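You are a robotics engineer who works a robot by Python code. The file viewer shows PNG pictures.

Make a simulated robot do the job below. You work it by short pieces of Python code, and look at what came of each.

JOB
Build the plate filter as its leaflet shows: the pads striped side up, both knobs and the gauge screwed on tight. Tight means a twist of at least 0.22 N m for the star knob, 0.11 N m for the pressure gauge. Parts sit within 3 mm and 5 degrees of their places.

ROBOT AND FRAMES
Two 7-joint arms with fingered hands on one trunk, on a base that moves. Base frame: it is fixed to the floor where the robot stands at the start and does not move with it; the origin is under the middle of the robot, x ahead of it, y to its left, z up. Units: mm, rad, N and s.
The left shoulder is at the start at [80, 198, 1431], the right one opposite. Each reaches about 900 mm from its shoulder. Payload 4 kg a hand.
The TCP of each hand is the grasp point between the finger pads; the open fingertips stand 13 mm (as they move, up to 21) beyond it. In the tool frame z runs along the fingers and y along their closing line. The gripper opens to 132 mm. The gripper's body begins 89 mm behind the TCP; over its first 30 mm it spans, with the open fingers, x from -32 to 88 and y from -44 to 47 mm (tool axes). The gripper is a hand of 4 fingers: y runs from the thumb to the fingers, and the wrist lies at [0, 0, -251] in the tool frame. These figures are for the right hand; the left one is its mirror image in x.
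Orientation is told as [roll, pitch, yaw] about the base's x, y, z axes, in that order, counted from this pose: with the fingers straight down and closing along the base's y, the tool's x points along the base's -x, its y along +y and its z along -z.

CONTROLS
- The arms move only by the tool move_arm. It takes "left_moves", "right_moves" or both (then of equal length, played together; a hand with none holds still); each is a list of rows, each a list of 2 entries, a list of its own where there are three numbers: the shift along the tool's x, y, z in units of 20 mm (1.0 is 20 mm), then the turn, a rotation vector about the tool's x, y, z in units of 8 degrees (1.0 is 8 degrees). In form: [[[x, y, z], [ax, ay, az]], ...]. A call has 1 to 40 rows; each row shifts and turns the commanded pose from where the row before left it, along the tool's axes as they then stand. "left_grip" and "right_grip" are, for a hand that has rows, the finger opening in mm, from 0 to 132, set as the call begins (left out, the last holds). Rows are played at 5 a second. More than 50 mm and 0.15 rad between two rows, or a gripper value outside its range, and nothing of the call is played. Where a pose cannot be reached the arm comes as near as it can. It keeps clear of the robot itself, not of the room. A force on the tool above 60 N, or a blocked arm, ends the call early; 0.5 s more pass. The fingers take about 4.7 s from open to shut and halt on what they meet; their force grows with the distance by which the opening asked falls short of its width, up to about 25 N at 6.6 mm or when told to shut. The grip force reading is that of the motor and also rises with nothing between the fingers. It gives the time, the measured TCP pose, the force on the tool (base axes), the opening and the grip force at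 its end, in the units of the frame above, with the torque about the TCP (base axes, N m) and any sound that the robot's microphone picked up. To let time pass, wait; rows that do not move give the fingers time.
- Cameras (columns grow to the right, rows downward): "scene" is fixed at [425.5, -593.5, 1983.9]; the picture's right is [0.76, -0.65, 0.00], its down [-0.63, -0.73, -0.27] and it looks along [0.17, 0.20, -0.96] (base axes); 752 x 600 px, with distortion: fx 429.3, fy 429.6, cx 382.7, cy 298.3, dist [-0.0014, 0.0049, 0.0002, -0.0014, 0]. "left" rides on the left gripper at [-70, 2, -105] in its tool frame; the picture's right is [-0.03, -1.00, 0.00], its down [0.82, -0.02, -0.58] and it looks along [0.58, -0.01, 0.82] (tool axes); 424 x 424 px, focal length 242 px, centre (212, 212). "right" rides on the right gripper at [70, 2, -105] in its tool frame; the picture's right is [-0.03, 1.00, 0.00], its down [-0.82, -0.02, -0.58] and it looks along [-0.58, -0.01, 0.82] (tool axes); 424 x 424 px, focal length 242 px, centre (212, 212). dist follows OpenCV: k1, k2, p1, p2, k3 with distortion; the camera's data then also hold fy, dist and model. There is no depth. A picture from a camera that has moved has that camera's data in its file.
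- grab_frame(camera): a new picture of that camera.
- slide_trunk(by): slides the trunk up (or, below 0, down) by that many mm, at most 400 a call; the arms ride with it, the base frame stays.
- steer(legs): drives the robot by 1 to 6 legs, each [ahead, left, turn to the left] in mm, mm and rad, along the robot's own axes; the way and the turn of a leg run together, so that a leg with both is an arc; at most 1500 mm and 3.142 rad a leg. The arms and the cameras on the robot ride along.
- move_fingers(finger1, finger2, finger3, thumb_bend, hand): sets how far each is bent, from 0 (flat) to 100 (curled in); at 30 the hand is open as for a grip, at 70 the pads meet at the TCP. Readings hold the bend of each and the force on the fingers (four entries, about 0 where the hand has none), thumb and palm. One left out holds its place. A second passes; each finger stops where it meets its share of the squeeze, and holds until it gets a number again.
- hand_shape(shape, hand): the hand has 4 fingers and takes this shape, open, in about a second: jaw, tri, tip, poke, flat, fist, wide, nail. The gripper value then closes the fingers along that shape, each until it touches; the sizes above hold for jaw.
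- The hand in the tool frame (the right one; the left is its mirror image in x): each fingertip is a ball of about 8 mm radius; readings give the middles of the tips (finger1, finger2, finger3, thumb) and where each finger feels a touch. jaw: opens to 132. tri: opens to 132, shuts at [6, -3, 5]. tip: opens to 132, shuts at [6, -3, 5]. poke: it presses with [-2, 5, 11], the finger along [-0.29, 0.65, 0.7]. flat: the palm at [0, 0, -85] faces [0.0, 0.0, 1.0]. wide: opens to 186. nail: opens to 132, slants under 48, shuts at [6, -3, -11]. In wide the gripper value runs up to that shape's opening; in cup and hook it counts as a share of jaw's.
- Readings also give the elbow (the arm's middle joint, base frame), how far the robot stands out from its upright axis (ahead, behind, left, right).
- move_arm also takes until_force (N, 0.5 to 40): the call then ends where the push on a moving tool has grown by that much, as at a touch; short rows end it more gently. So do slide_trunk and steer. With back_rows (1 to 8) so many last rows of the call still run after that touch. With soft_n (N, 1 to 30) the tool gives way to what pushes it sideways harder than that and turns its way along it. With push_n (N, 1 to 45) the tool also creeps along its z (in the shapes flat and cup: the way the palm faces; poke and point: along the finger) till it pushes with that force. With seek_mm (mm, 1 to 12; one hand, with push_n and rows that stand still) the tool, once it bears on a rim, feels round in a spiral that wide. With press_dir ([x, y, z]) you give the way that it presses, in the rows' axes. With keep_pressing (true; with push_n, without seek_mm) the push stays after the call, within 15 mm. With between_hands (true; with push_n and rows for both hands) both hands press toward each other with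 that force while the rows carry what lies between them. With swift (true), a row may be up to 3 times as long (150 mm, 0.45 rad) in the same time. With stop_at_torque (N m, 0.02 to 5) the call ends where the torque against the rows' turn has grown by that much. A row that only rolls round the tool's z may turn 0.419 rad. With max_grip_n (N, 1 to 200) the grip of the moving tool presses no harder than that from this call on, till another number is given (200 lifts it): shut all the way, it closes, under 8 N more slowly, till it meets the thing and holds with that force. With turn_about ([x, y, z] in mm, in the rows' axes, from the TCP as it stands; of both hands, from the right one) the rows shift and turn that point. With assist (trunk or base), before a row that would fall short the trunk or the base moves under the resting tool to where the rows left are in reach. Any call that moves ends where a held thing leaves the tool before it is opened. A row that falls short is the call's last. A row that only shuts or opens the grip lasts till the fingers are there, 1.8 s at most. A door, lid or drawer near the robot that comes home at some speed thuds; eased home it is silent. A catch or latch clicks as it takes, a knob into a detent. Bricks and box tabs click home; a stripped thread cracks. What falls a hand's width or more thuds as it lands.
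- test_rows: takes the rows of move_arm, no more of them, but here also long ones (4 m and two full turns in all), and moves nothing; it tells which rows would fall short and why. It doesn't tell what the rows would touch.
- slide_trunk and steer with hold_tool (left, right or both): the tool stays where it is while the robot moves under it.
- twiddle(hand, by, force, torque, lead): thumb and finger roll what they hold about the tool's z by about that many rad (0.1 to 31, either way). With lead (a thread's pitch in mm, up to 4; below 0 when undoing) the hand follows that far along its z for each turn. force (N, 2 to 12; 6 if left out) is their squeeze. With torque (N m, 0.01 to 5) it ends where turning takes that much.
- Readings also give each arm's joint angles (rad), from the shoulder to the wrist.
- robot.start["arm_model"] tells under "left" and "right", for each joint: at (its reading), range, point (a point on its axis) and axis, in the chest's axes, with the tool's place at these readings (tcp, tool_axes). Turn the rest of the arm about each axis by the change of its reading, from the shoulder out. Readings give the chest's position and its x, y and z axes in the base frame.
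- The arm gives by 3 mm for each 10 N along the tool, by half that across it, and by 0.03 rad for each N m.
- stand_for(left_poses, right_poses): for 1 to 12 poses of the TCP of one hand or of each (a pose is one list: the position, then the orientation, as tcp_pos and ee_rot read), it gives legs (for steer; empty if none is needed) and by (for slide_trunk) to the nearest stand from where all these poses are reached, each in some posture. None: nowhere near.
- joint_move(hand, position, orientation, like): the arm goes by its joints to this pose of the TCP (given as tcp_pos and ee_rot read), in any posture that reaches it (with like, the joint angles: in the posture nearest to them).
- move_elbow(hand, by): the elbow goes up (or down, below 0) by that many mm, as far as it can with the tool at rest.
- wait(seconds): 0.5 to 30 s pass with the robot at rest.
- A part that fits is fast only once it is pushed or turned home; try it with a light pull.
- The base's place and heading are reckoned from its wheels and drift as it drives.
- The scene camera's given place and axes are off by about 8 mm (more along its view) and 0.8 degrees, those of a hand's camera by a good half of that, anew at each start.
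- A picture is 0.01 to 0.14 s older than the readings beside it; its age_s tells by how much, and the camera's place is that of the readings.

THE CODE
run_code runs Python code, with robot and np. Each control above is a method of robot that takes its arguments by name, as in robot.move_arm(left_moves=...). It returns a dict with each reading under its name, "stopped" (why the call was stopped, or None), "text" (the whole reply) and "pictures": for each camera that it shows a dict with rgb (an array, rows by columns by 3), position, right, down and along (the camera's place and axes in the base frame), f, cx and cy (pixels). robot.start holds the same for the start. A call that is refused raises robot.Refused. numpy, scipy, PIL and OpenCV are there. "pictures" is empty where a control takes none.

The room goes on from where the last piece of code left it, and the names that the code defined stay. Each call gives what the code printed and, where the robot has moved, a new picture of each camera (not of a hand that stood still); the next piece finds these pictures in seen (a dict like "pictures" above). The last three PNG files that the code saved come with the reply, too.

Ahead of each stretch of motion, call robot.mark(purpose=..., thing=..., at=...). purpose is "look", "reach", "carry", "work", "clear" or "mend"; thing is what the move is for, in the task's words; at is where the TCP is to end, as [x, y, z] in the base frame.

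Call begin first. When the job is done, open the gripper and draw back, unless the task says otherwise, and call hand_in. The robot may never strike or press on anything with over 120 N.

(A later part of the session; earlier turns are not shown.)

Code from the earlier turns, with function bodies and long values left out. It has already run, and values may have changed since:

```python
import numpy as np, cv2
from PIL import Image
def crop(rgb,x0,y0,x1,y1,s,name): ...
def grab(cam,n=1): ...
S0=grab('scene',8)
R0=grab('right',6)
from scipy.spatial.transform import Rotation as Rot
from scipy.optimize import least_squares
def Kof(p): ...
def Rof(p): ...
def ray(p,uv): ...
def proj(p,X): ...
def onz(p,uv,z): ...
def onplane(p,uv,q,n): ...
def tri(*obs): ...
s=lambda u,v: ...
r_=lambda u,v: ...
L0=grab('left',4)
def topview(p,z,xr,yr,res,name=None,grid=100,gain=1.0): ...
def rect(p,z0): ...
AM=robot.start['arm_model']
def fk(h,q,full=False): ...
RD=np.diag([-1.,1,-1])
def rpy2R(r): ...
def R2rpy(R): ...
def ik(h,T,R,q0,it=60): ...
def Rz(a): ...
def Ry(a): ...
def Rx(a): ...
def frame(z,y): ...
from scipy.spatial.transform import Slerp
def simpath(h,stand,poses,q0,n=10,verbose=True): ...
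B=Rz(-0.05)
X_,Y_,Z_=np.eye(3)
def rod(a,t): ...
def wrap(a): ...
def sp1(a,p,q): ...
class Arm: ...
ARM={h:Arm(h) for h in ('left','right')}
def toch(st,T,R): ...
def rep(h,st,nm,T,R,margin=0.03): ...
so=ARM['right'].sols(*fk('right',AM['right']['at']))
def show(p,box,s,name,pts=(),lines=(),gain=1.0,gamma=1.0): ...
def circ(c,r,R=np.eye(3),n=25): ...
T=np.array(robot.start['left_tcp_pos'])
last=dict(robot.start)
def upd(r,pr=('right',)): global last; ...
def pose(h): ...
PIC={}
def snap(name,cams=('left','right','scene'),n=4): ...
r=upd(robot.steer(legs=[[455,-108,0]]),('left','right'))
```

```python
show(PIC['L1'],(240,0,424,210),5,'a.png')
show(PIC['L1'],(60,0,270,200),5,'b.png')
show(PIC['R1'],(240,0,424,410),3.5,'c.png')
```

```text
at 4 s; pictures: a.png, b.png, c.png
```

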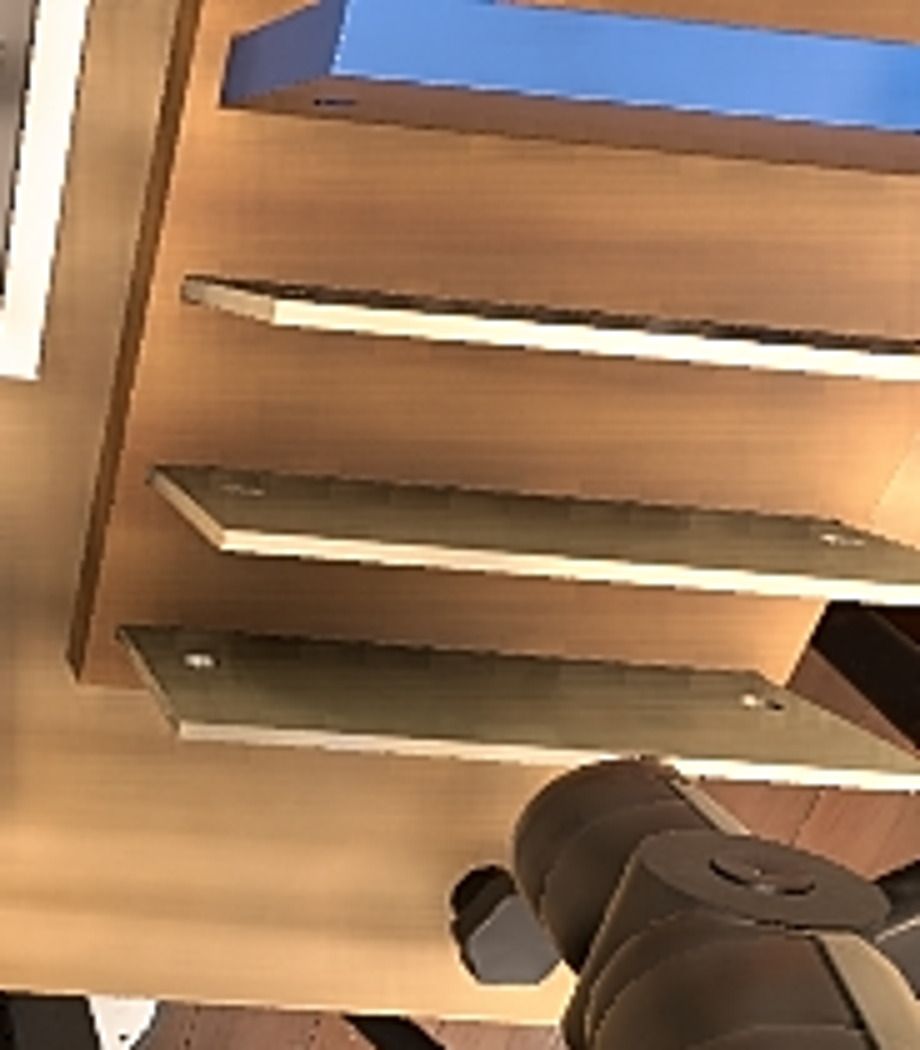

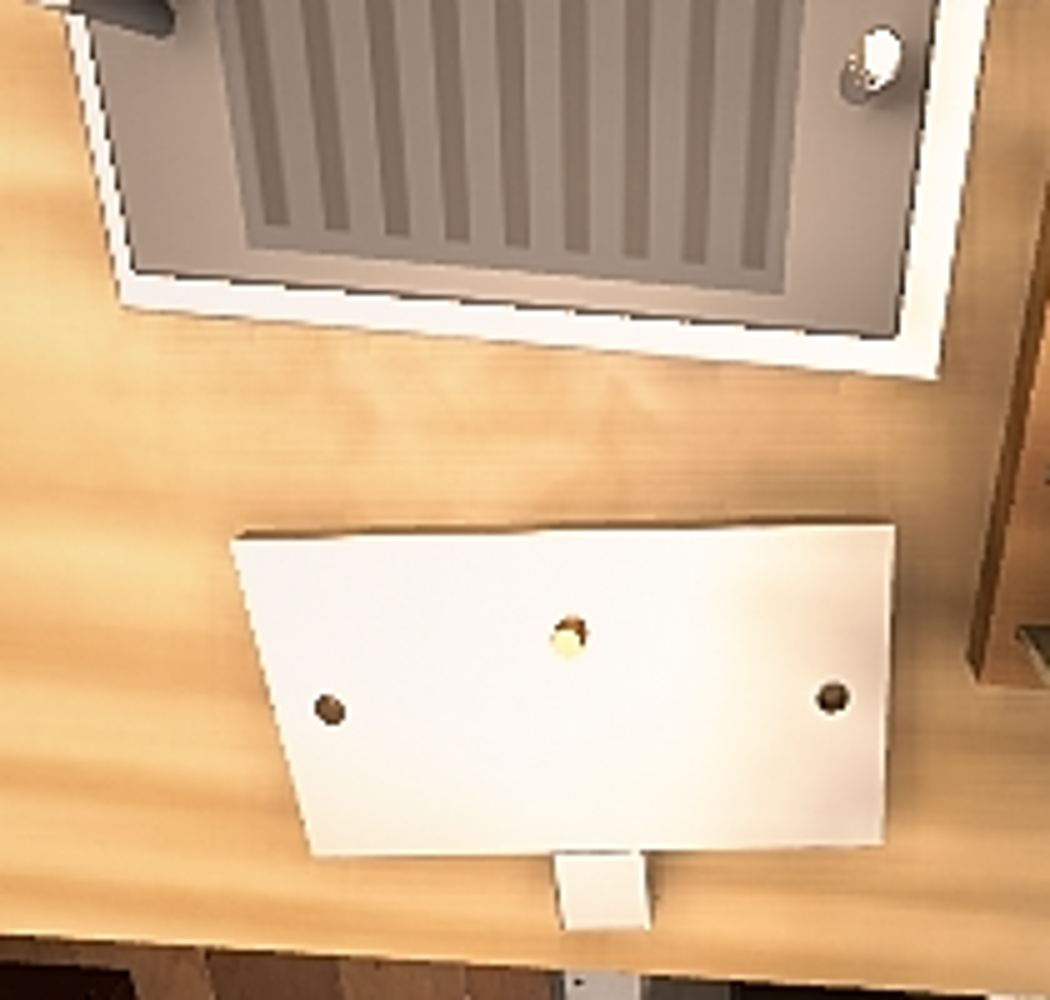

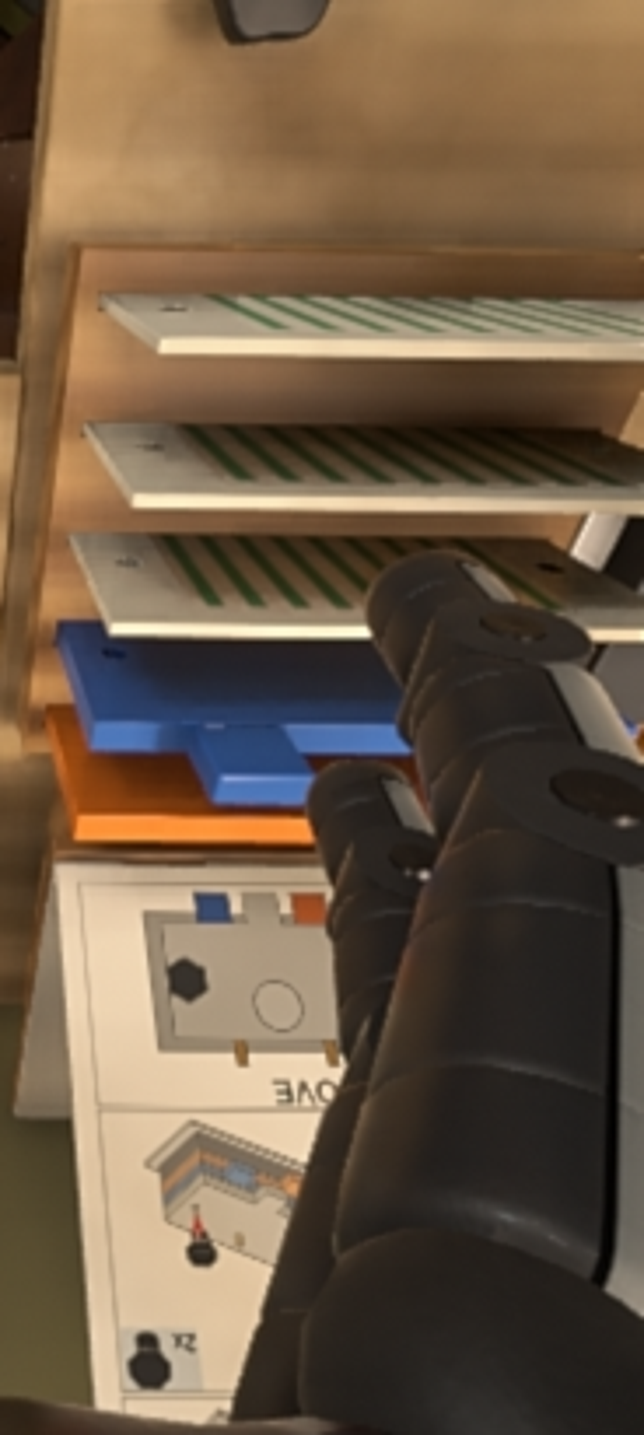

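```python
L1,R1=PIC['L1'],PIC['R1']
la=lambda u,v:(240+u/5,v/5); lb=lambda u,v:(60+u/5,v/5); rc=lambda u,v:(240+u/3.5,v/3.5)
print('pad1 hole R',tri((L1,la(762,703)),(R1,rc(175,307))))
print('pad2 hole R',tri((L1,la(842,539)),(R1,rc(152,447))))
print('pad1 top R',tri((R0,r_(254,541)),(R1,rc(159,346))))
print('pad1 top L',tri((R0,r_(719,542)),(L1,la(181,730))))
print('pad3 top L',tri((R0,r_(682,636)),(L1,la(275,311))))
print('stud top',tri((R0,r_(795,652)),(L1,lb(883,48))))
print('cover hole',tri((R0,r_(785,303)),(L1,lb(832,697))))
from scipy.interpolate import PchipInterpolator
def logR(R): return Rot.from_matrix(R).as_rotvec()
def expR(v): return Rot.from_rotvec(v).as_matrix()
def dense(wps,blend=0,n=60):
    Ts=[np.array(wps[0][0],float)];Rs=[wps[0][1]]
    for (a,Ra),(b,Rb) in zip(wps[:-1],wps[1:]):
        a=np.array(a,float);b=np.array(b,float);w=logR(Ra.T@Rb); m=max(2,int(max(np.linalg.norm(b-a),np.linalg.norm(w)*200)))
        for u in np.linspace(0,1,m+1)[1:]: Ts.append(a+(b-a)*u);Rs.append(Ra@expR(w*u))
    Ts=np.array(Ts);Rs=np.array(Rs)
    if blend:
        N=len(Ts);T2=Ts.copy();R2=Rs.copy()
        for i in range(N):
            k=min(blend,i,N-1-i);T2[i]=Ts[i-k:i+k+1].mean(0);u,s_,vt=np.linalg.svd(Rs[i-k:i+k+1].mean(0));R2[i]=u@vt
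        Ts,Rs=T2,R2
    return Ts,Rs
def sample(D,v=30,w=0.135,n=None,ease=3):
    Ts,Rs=D; dl=np.linalg.norm(np.diff(Ts,axis=0),axis=1)/v; da=Rot.from_matrix(np.einsum('nji,njk->nik',Rs[:-1],Rs[1:])).magnitude()/w
    s_=np.r_[0,np.cumsum(np.maximum(np.maximum(dl,da),1e-9))]
    prof=lambda n:np.array([min(1,(i+0.7)/ease,(n-i-0.3)/ease) for i in range(n)])
    if n is None:
        n=1
        while prof(n).sum()<s_[-1]: n+=1
    c=np.cumsum(prof(n)); c=np.minimum(c/c[-1]*s_[-1],s_[-1]); sl=Slerp(s_,Rot.from_matrix(Rs))
    return [(Ts[0],Rs[0])]+[(np.array([np.interp(x,s_,Ts[:,k]) for k in range(3)]),sl(x).as_matrix()) for x in c]
def rows(ps): return [[list(map(float,Ra.T@(b-a)/20)),list(map(float,logR(Ra.T@Rb)/np.radians(8)))] for (a,Ra),(b,Rb) in zip(ps[:-1],ps[1:])]
def plan(h,wps,v=30,w=0.135,blend=20,n=None,ease=3): return sample(dense([pose(h)]+list(wps),blend),v,w,n,ease)
ZERO=[[0,0,0],[0,0,0]]
def stand(z=None):
    c=last['chest position']; return (c[0],c[1],np.arctan2(last['chest axes'][0][1],last['chest axes'][0][0]),c[2] if z is None else z)
RP=B@frame(-Z_,-X_)
RLobs=Ry(-0.2)@B@frame(-Z_,-X_)
print(RLobs)
rep('left',stand(1312),'obs',(950,170,965),RLobs)
pr_=plan('right',[((820,-218,1015),RP)]); pl_=plan('left',[((950,170,1085),RLobs)],n=len(pr_)-1)
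print(len(pr_),robot.test_rows(left_moves=rows(pl_),right_moves=rows(pr_))['text'])
```

```text
pad1 hole R (array([ 798.482, -292.206,  816.206]), [1.2, 1.2])
pad2 hole R (array([ 841.674, -293.173,  815.91 ]), [1.4, 1.4])
pad1 top R (array([ 799.123, -307.915,  870.82 ]), [2.1, 2.1])
pad1 top L (array([ 807.487, -117.244,  870.003]), [1.7, 1.7])
pad3 top L (array([ 892.841, -119.941,  869.6  ]), [0.9, 0.9])
stud top (array([932.198, -59.185, 861.107]), [1.0, 1.0])
cover hole (array([783.273, -64.617, 777.673]), [2.9, 2.9])
[[-0.049 -0.979  0.199]
 [-0.999  0.05   0.   ]
 [-0.01  -0.198 -0.98 ]]
  obs          phi 17..32 [ 0.21 -0.55  1.63  0.9   2.38  2.24 -1.05] [ 0.21 -0.18  0.93  1.5   1.93  2.82 -1.49]
15 every row is in reach
left fingertips at the last pose, as now bent (base frame): [[877.0, 192.0, 1065.0], [875.0, 156.0, 1065.0], [1020.0, 148.0, 1095.0], [1022.0, 184.0, 1095.0]]
right fingertips at the last pose, as now bent (base frame): [[743.0, -232.0, 1011.0], [745.0, -196.0, 1011.0], [893.0, -204.0, 1011.0], [891.0, -240.0, 1012.0]]
at 4 s; pictures: scene
```

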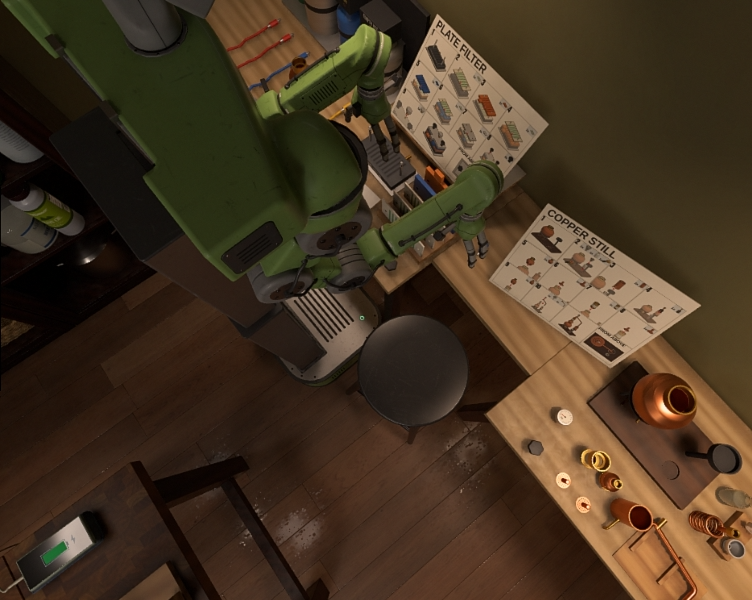

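```python
for z in (855,900,930): rep('right',stand(1322),'pad',(803,-212,z),RP)
rep('right',stand(1322),'place',(895,20,825),B@frame(X_,Z_))
rep('left',stand(1322),'obs',(935,175,975),RLobs)
pr_=plan('right',[((803,-212,1012),RP)]); pl_=plan('left',[((935,175,1085),RLobs)],n=len(pr_)-1)
t=robot.test_rows(left_moves=rows(pl_),right_moves=rows(pr_))['text']; print(t[:60])
assert t.startswith('every row')
robot.mark(purpose='reach',thing='filter pad',at=[803,-212,1012])
r=upd(robot.move_arm(left_moves=rows(pl_),right_moves=rows(pr_),right_grip=20),('left','right'))
print(r['right_fingertips'],r['right_bend'])
snap('2')
show(PIC['L2'],(0,0,424,424),2.5,'a.png');show(PIC['R2'],(0,0,424,424),2.5,'b.png')
```

```text
pad          phi -1..20 [-0.32 -1.03  1.58  1.12  2.45  2.06 -0.32] [-0.32 -0.36  0.45  1.94  1.93  2.77 -0.84]
  pad          phi 8..20 [-0.32 -1.01  1.56  1.27  2.3   2.31 -0.47] [-0.32 -0.66  1.03  1.66  1.93  2.77 -0.84]
  pad          phi 14..20 [-0.32 -0.97  1.55  1.35  2.15  2.51 -0.62] [-0.32 -0.8   1.31  1.53  1.93  2.77 -0.84]
  place        phi -49..-34 [-1.26  0.04  0.71  0.08  0.9   1.65 -1.31] [-1.26  0.34 -0.31  1.07  0.98  1.6  -1.55]
  obs          phi 20..32 [ 0.23 -0.57  1.54  1.06  2.32  2.33 -1.13] [ 0.23 -0.25  0.98  1.52  1.93  2.82 -1.51]
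every row is in reach
left fingertips at the last pose, as n
t 8.6 stopped: None
  left pos [934.0, 176.4, 1085.7] rot [-0.198, -0.01, 1.521] F [-0.4, -0.4, 0.0] M [-0.02, 0.0, 0.03] gap 132.0 gf 0.1 ff [0.1, 0.0, 0.0, 0.0, 0.0, 0.1] q [0.236, -0.408, 1.246, 1.321, 2.143, 2.58, -1.311]
  right pos [799.5, -213.2, 1013.4] rot [0.001, -0.002, 1.519] F [-1.1, 0.3, 0.7] M [0.01, 0.02, 0.01] gap 18.9 gf 0.0 ff [0.1, 0.0, 0.0, 0.0, 0.0, 0.0] q [-0.33, -0.855, 1.318, 1.478, 2.138, 2.525, -0.623]
   left joints allow a turn about the tool's z of: [1.92, -4.538]
   right joints allow a turn about the tool's z of: [3.84, -2.443]
   chest position: [457.6, -104.0, 1433.9]
[[17.1, 17.0, 5.2], [-17.9, 16.4, 4.9], [-17.4, -16.7, 5.1], [17.6, -19.0, 6.0]] [64.0, 64.0, 64.0, 64.0]
at 9 s; pictures: scene, right, left, a.png, b.png
```

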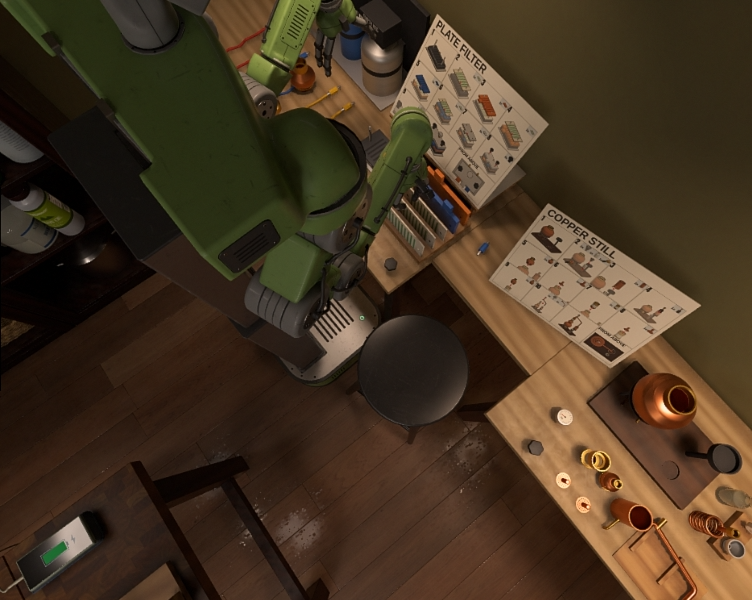

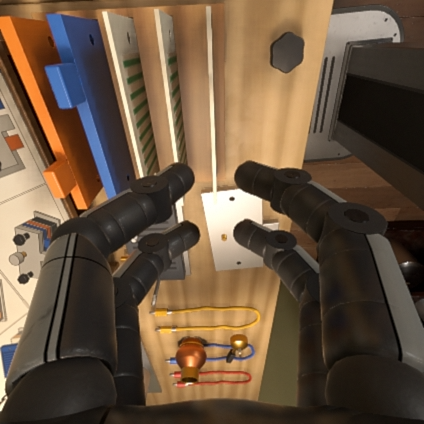

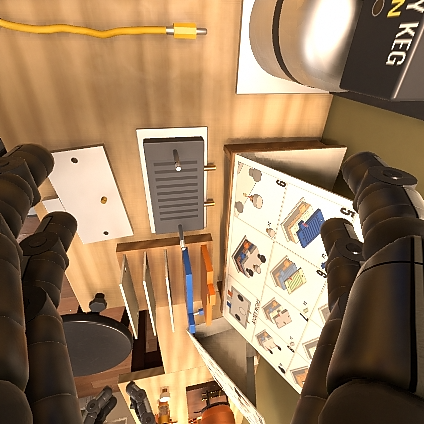

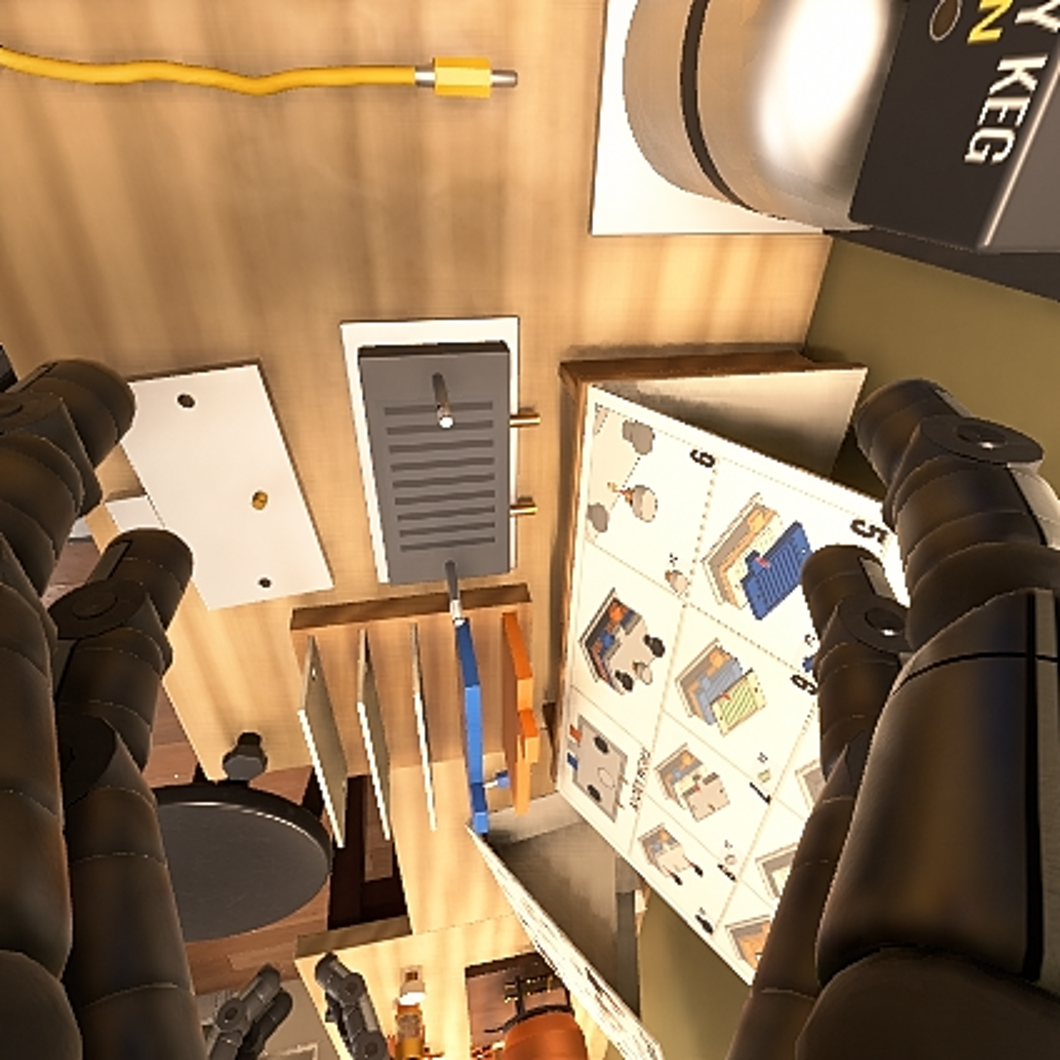

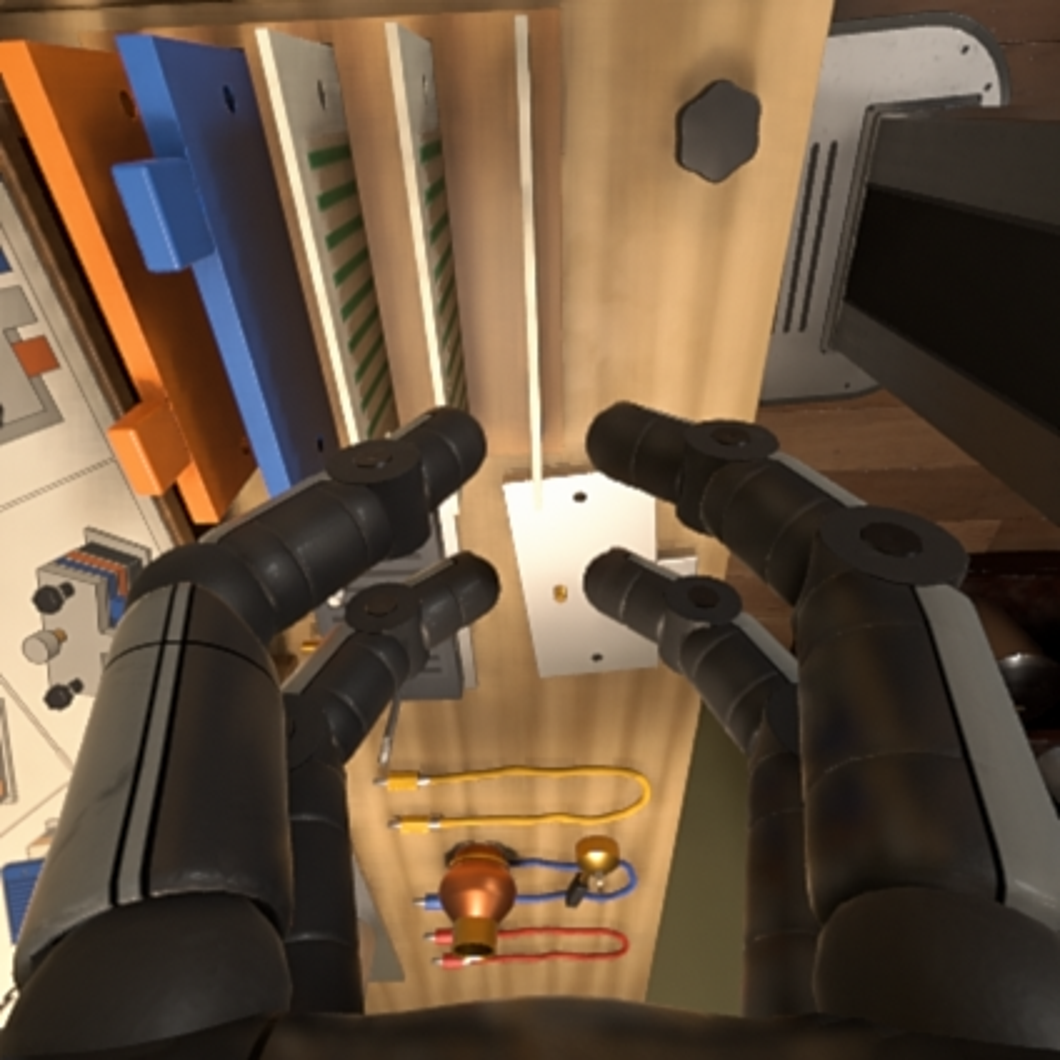

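```python
L2,R2=PIC['L2'],PIC['R2']
print('keg head',tri((L2,(985/2.5,248/2.5)),(S0,(384,35.2))))
def toolpt(p,uv,x): 
    X=onplane(p,uv,p['T']+p['R']@[x,0,0],p['R'][:,0]); return p['R'].T@(X-p['T'])
for uv,x in [((732,438),27),((702,598),-9),((890,540),29),((372,462),27),((377,607),-9),((616,432),18),((455,438),18),((610,575),-18),((472,579),-18)]:
    print(uv,toolpt(R2,np.array(uv)/2.5,x))
for k in ('L1','L2','R1','R2'):
    p=PIC[k]; print(k,p['R'].T@(p['position']-p['T']),logR(p['R'].T@Rof(p)))
```

```text
keg head (array([1115.73 ,  200.5  ,  997.488]), [3.5, 3.5])
(732, 438) [ 27.     32.217 -25.904]
(702, 598) [ -9.     34.094 -20.454]
(890, 540) [ 29.     40.86  -54.192]
(372, 462) [ 27.    -19.572 -30.794]
(377, 607) [ -9.    -27.005 -21.274]
(616, 432) [18.    18.25  -4.794]
(455, 438) [ 18.    -11.268  -5.759]
(610, 575) [-18.     19.264  -2.307]
(472, 579) [-18.    -11.276  -2.772]
L1 [ -68.587    1.231 -103.775] [-0.477  0.489 -1.54 ]
L2 [ -68.764    2.463 -104.647] [-0.478  0.489 -1.541]
R1 [  72.223    0.911 -105.71 ] [-0.475 -0.49   1.54 ]
R2 [  67.765    3.691 -105.932] [-0.477 -0.489  1.541]
at 9 s; pictures: none, as the robot has not moved
```

```python
CT={'right':np.array([70,2,-105.]),'left':np.array([-70,2,-105.])}
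CR={'right':expR([-0.476,-0.4895,1.5405]),'left':expR([-0.476,0.4895,-1.5405])}
def camtcp(p):
    R=Rof(p)@CR[p['cam']].T; return p['position']-R@CT[p['cam']],R
robot.mark(purpose='reach',thing='filter pad',at=[803,-212,902])
r=upd(robot.slide_trunk(by=-110),('left','right'))
snap('3')
for k in ('L1','L2','L3','R1','R2','R3'):
    p=PIC[k]; T,R=camtcp(p); h=p['cam']; t,rr=fk(h,p['st'][h+'_joint angles']); print(k,T,R2rpy(R),'|',p['T'],R2rpy(p['R']),'|',t+p['st']['chest position'],t)
show(PIC['L3'],(0,0,424,424),2.5,'a.png');show(PIC['R3'],(0,0,424,424),2.5,'b.png')
```

```text
t 10.5 stopped: None
  left pos [932.0, 175.6, 975.8] rot [-0.198, -0.01, 1.521] F [0.4, -0.1, -0.5] M [0.01, -0.01, 0.03] gap 132.0 gf 0.0 ff [0.0, 0.0, 0.0, 0.0, 0.1, 0.1] q [0.236, -0.403, 1.234, 1.335, 2.135, 2.592, -1.319]
  right pos [800.4, -213.0, 904.8] rot [0.001, -0.002, 1.519] F [-0.4, -0.1, 0.0] M [-0.01, 0.01, -0.01] gap 18.9 gf 0.0 ff [0.1, 0.0, 0.0, 0.0, 0.1, 0.0] q [-0.326, -0.86, 1.325, 1.475, 2.143, 2.52, -0.62]
   chest position: [458.1, -103.8, 1322.7]
L1 [ 838.303  -38.139 1047.132] [0.001 0.005 0.001] | [ 839.8  -37.5 1048.3] [0.    0.004 0.001] | [ 838.383  -36.205 1049.043] [ 380.683   67.795 -382.557]
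L2 [ 933.312  175.115 1085.256] [-0.196 -0.009  1.521] | [ 934.   176.4 1085.7] [-0.198 -0.01   1.521] | [ 932.215  177.351 1087.593] [ 474.615  281.351 -346.307]
L3 [932.913 174.727 976.365] [-0.196 -0.008  1.519] | [932.  175.6 975.8] [-0.198 -0.01   1.521] | [932.448 177.086 977.043] [ 474.348  280.886 -345.657]
R1 [ 824.48  -377.87  1005.519] [ 0.001  0.004 -0.   ] | [ 826.7 -376.7 1004.8] [ 0.002  0.004 -0.   ] | [ 825.239 -375.41  1007.874] [ 367.539 -271.41  -423.726]
R2 [ 797.814 -210.838 1014.362] [ 0.002 -0.002  1.519] | [ 799.5 -213.2 1013.4] [ 0.001 -0.002  1.519] | [ 799.439 -211.047 1015.59 ] [ 341.839 -107.047 -418.31 ]
R3 [ 796.987 -213.694  903.833] [ 0.001 -0.002  1.518] | [ 800.4 -213.   904.8] [ 0.001 -0.002  1.519] | [ 800.338 -211.616  904.943] [ 342.238 -107.816 -417.757]
at 11 s; pictures: scene, right, left, a.png, b.png
```

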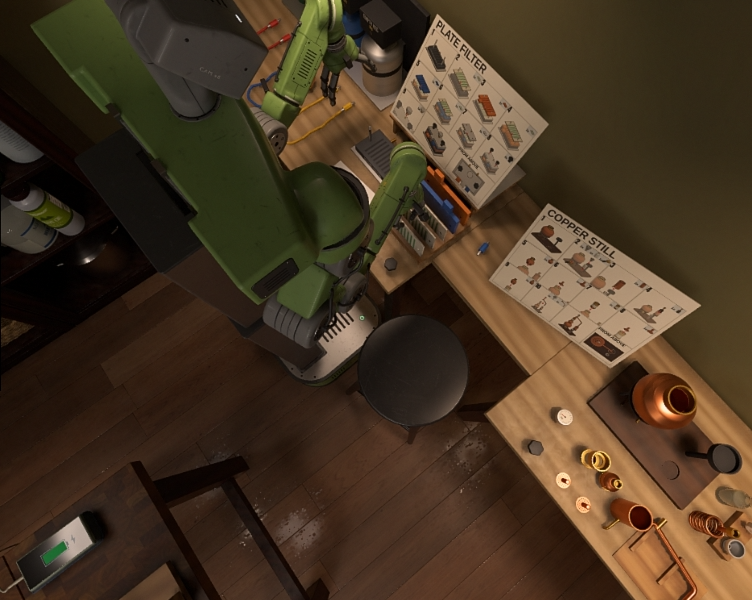

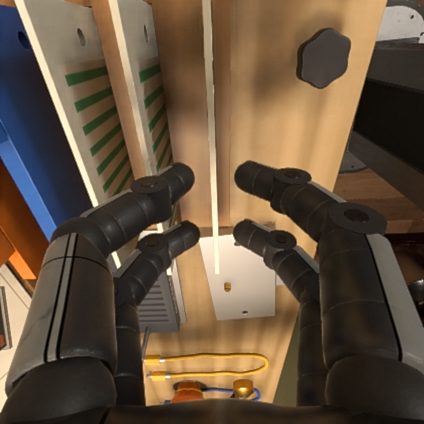

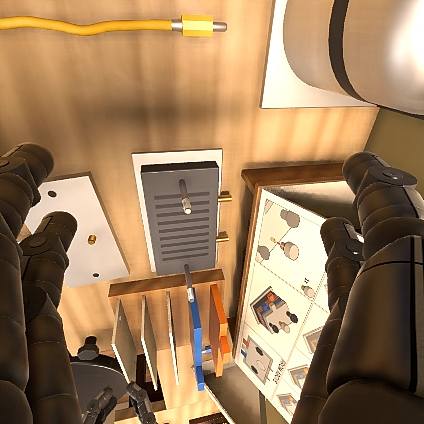

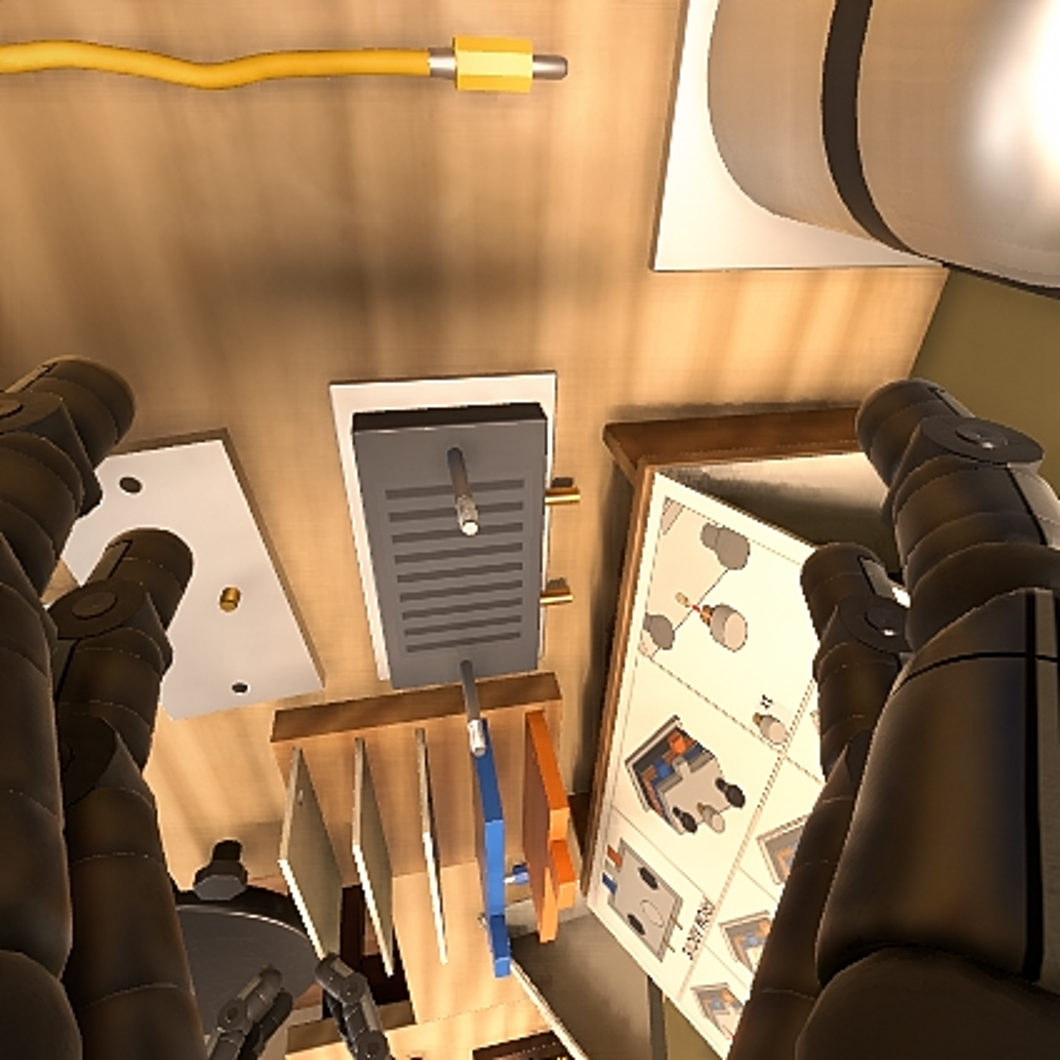

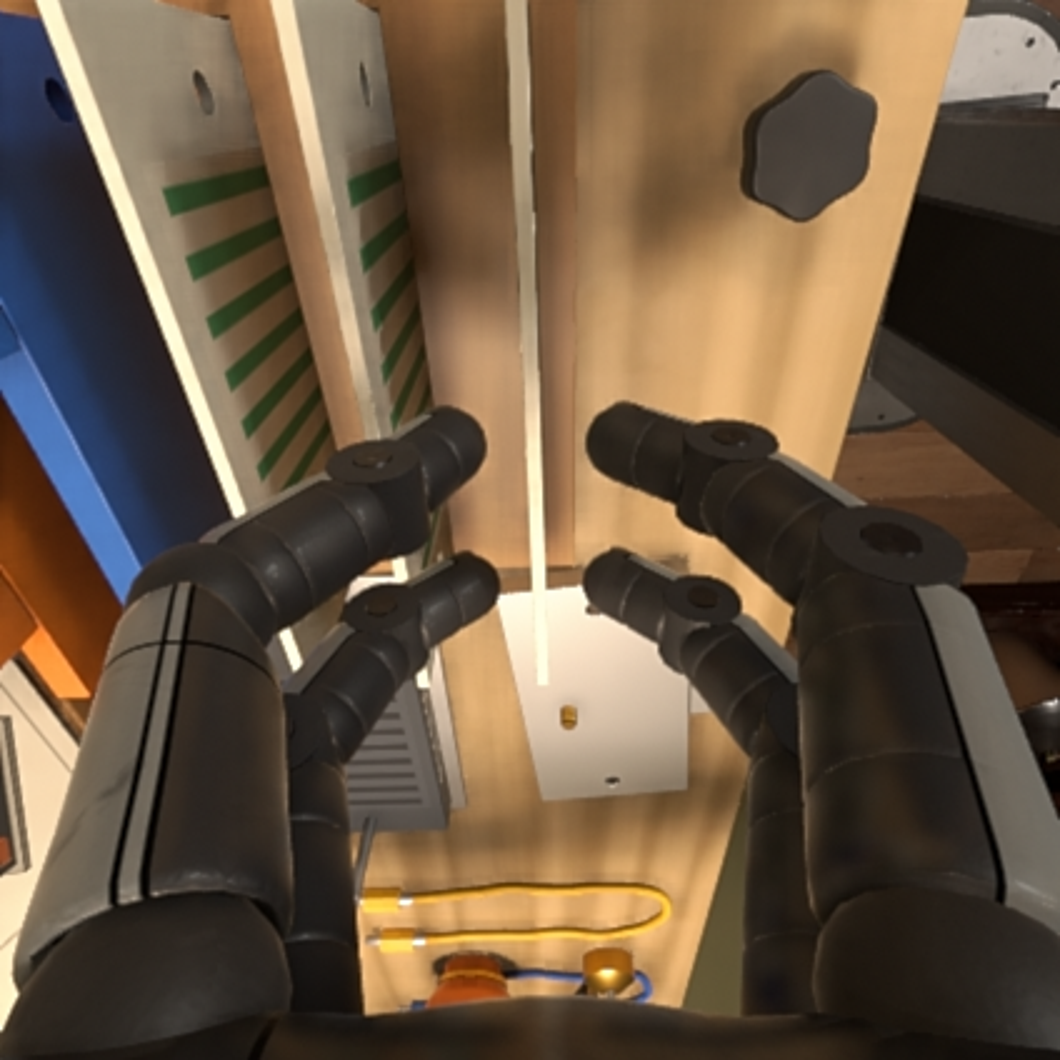

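```python
f25=lambda d:{k:np.array(v)/2.5 for k,v in d.items()}
OBS={
'L3':f25(dict(bLF=(354,431),bLR=(547,421),bRR=(537,671),bRF=(394,688),sLb=(455,455),sLt=(470,528),sRb=(466,666),sRt=(479,750),cHL=(130,485),cHR=(240,688),cLR=(222,440),cRR=(324,691),cRF=(173,719),nip=(227,604),p1L=(285,860),p2L=(357,851),p2R=(390,975),p3L=(428,843),p3R=(443,963),buLf=(486,822),buLr=(503,820),orLf=(553,813),orLr=(569,811),knob=(220,885))),
'L2':f25(dict(bLF=(359,357),bLR=(509,352),bRR=(509,573),bRF=(389,584),sLb=(438,379),sLt=(446,421),sRb=(450,566),sRt=(458,620),cHL=(186,401),cHR=(265,583),cLR=(256,365),cRR=(333,588),cRF=(209,609),nip=(258,503),p1L=(302,711),p1R=(339,846),p2L=(361,703),p2R=(387,837),p3L=(419,696),p3R=(433,828),knob=(243,767))),
'R2':f25(dict(p1R=(521,16),p1L=(538,507),p2R=(392,24),p3R=(262,30),buRf=(155,36),buRr=(117,37),orRf=(28,41),orLf=(217,522),orLr=(196,523),buHR=(228,98),buHL=(320,444),p3HR=(322,94),p2HR=(424,89),cHR=(580,497),cHL=(597,657),cRR=(503,484),cLR=(539,677),nip=(561,596),knob=(718,133),bLF=(462,697))),
'R3':f25(dict(p3HR=(203,92),p2HR=(364,83),buHR=(59,99),p1L=(543,684),cHL=(612,781),cLR=(542,800),cLF=(687,789),cRR=(498,594),nip=(569,723),bLF=(447,828),knob=(814,146))),
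'L1':dict(bLF=lb(133,269),bRF=lb(897,334),sRt=lb(883,48),sRb=lb(858,84),cHL=lb(330,709),cHR=lb(832,697),cLR=lb(231,541),cRR=lb(894,525),cRF=lb(883,843),cLF=lb(314,855),nip=lb(567,643),p1L=la(181,730),p2L=la(224,541),p3L=la(275,311),buLf=la(335,73),buHL=la(334,101)),
'R1':dict(p1R=rc(159,346),p2R=rc(133,500),p3R=rc(110,629),buRf=rc(93,722),buRr=rc(89,751),orRf=rc(77,815),p2HR=rc(152,447),p3HR=rc(127,562),buHR=rc(113,653))}
def meanpose(p):
    T,R=camtcp(p); return (T+p['T'])/2,R@expR(logR(R.T@p['R'])/2)
def mkcam(p,he,d=np.zeros(6)):
    T,R=meanpose(p); h=p['cam']; T=T+d[:3]; R=expR(d[3:])@R
    Rc=R@expR(he[3:])@CR[h]; q=dict(p); q.update(position=T+R@(CT[h]+he[:3]),right=Rc[:,0],down=Rc[:,1],along=Rc[:,2],T=T,R=R,Rc=Rc); return q
def fproj(c,X):
    v=(np.atleast_2d(X)-c['position'])@c['Rc']; return v[:,:2]/v[:,2:]*c['f']+[c['cx'],c['cy']]
names=sorted({n for o in OBS.values() for n in o}); keys=list(OBS)
X0=np.array([tri(*[(PIC[k],OBS[k][n]) for k in keys if n in OBS[k]])[0] for n in names])
def unpack(x): return {'left':x[:6],'right':x[6:12]},x[12:12+6*len(keys)].reshape(-1,6),x[12+6*len(keys):].reshape(-1,3)
def res(x,detail=False):
    he,D,X=unpack(x); out=[x[:12]/np.tile([3,3,3,.006,.006,.006],2),(D/[.7,.7,.7,.001,.001,.001]).ravel()]
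    for i,k in enumerate(keys):
        c=mkcam(PIC[k],he[PIC[k]['cam']],D[i]); ns=list(OBS[k]); e=fproj(c,X[[names.index(n) for n in ns]])-np.array([OBS[k][n] for n in ns]); out.append(e.ravel()/0.35)
        if detail: print(k,D[i],np.sqrt((e**2).mean()).round(2),[(n,v.round(1)) for n,v in zip(ns,e) if np.abs(v).max()>0.9])
    return np.concatenate(out)
f=least_squares(res,np.r_[np.zeros(12+6*len(keys)),X0.ravel()],loss='soft_l1',f_scale=2,x_scale='jac'); res(f.x,True)
HE,D,X=unpack(f.x); print(HE); PT=dict(zip(names,X))
for n in names: print(n,PT[n].round(1))
for a,b in [('sLt','sRt'),('sLb','sRb'),('cHL','cHR'),('bLF','bRF'),('bLF','bLR'),('cLR','cRR'),('cLR','cLF'),('p1L','p1R'),('p2L','p2R'),('buHL','buHR')]:
    d=PT[a]-PT[b]; print(a,b,np.linalg.norm(d).round(1),np.arctan2(-d[0],d[1]).round(4))
show(PIC['L3'],(160,165,220,315),8,'a.png'); show(PIC['R3'],(130,145,310,265),6,'b.png',gamma=0.6)
```

```text
L3 [ 0.261 -0.017 -0.557  0.     0.     0.   ] 0.21 []
L2 [-0.322  0.034  0.719 -0.    -0.     0.   ] 0.27 [('p3L', array([-0.5,  1. ]))]
R2 [ 0.017 -0.502  1.252 -0.001  0.    -0.   ] 0.23 []
R3 [ 0.406  0.394 -0.451  0.    -0.    -0.   ] 0.23 []
L1 [-0.215 -0.26  -0.322 -0.     0.    -0.   ] 0.16 []
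R1 [-0.137  0.342 -0.319 -0.    -0.    -0.   ] 0.21 []
{'left': array([ 4.511, -5.551,  4.096,  0.002,  0.001, -0.004]), 'right': array([ 4.899, -1.481, -4.346,  0.001,  0.001,  0.008])}
bLF [885.9 110.6 793.3]
bLR [982.4 106.1 795.9]
bRF [877.2 -78.  791.8]
bRR [974.6 -82.4 794.4]
buHL [ 924.3 -142.4  821.2]
buHR [ 917.4 -299.1  819.1]
buLf [ 925.3 -126.8  869.2]
buLr [927.3  69.3 979.9]
buRf [ 915.6 -315.6  868.9]
buRr [ 927.3 -316.2  870.3]
cHL [771.4  87.3 778.9]
cHR [779.6 -68.5 778.8]
cLF [721.4 100.9 779. ]
cLR [820.4 106.6 779. ]
cRF [730.7 -88.9 776.9]
cRR [829.5 -83.5 778.8]
knob [ 710.1 -269.4  796.1]
nip [797.   10.6 788.6]
orLf [ 967.5 -127.8  871.6]
orLr [ 977.9 -128.5  872.1]
orRf [ 957.3 -317.8  869.6]
p1L [ 804.8 -121.2  870.3]
p1R [ 795.5 -310.2  870.9]
p2HR [ 836.2 -295.4  823.4]
p2L [ 847.3 -121.8  873.1]
p2R [ 837.2 -311.8  870.6]
p3HR [ 879.3 -297.4  818.7]
p3L [ 889.5 -122.   876.9]
p3R [ 879.4 -313.9  870.4]
sLb [934.   91.3 793.4]
sLt [933.5  92.6 863. ]
sRb [926.3 -64.1 796.2]
sRt [927.2 -64.1 861.3]
sLt sRt 156.8 -0.0399
sLb sRb 155.7 -0.0492
cHL cHR 156.0 0.0523
bLF bRF 188.9 -0.0461
bLF bLR 96.7 1.5238
cLR cRR 190.3 0.048
cLR cLF 99.1 -1.514
p1L p1R 189.2 -0.0492
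p2L p2R 190.3 -0.0535
buHL buHR 156.9 -0.0437
at 11 s; pictures: a.png, b.png
```

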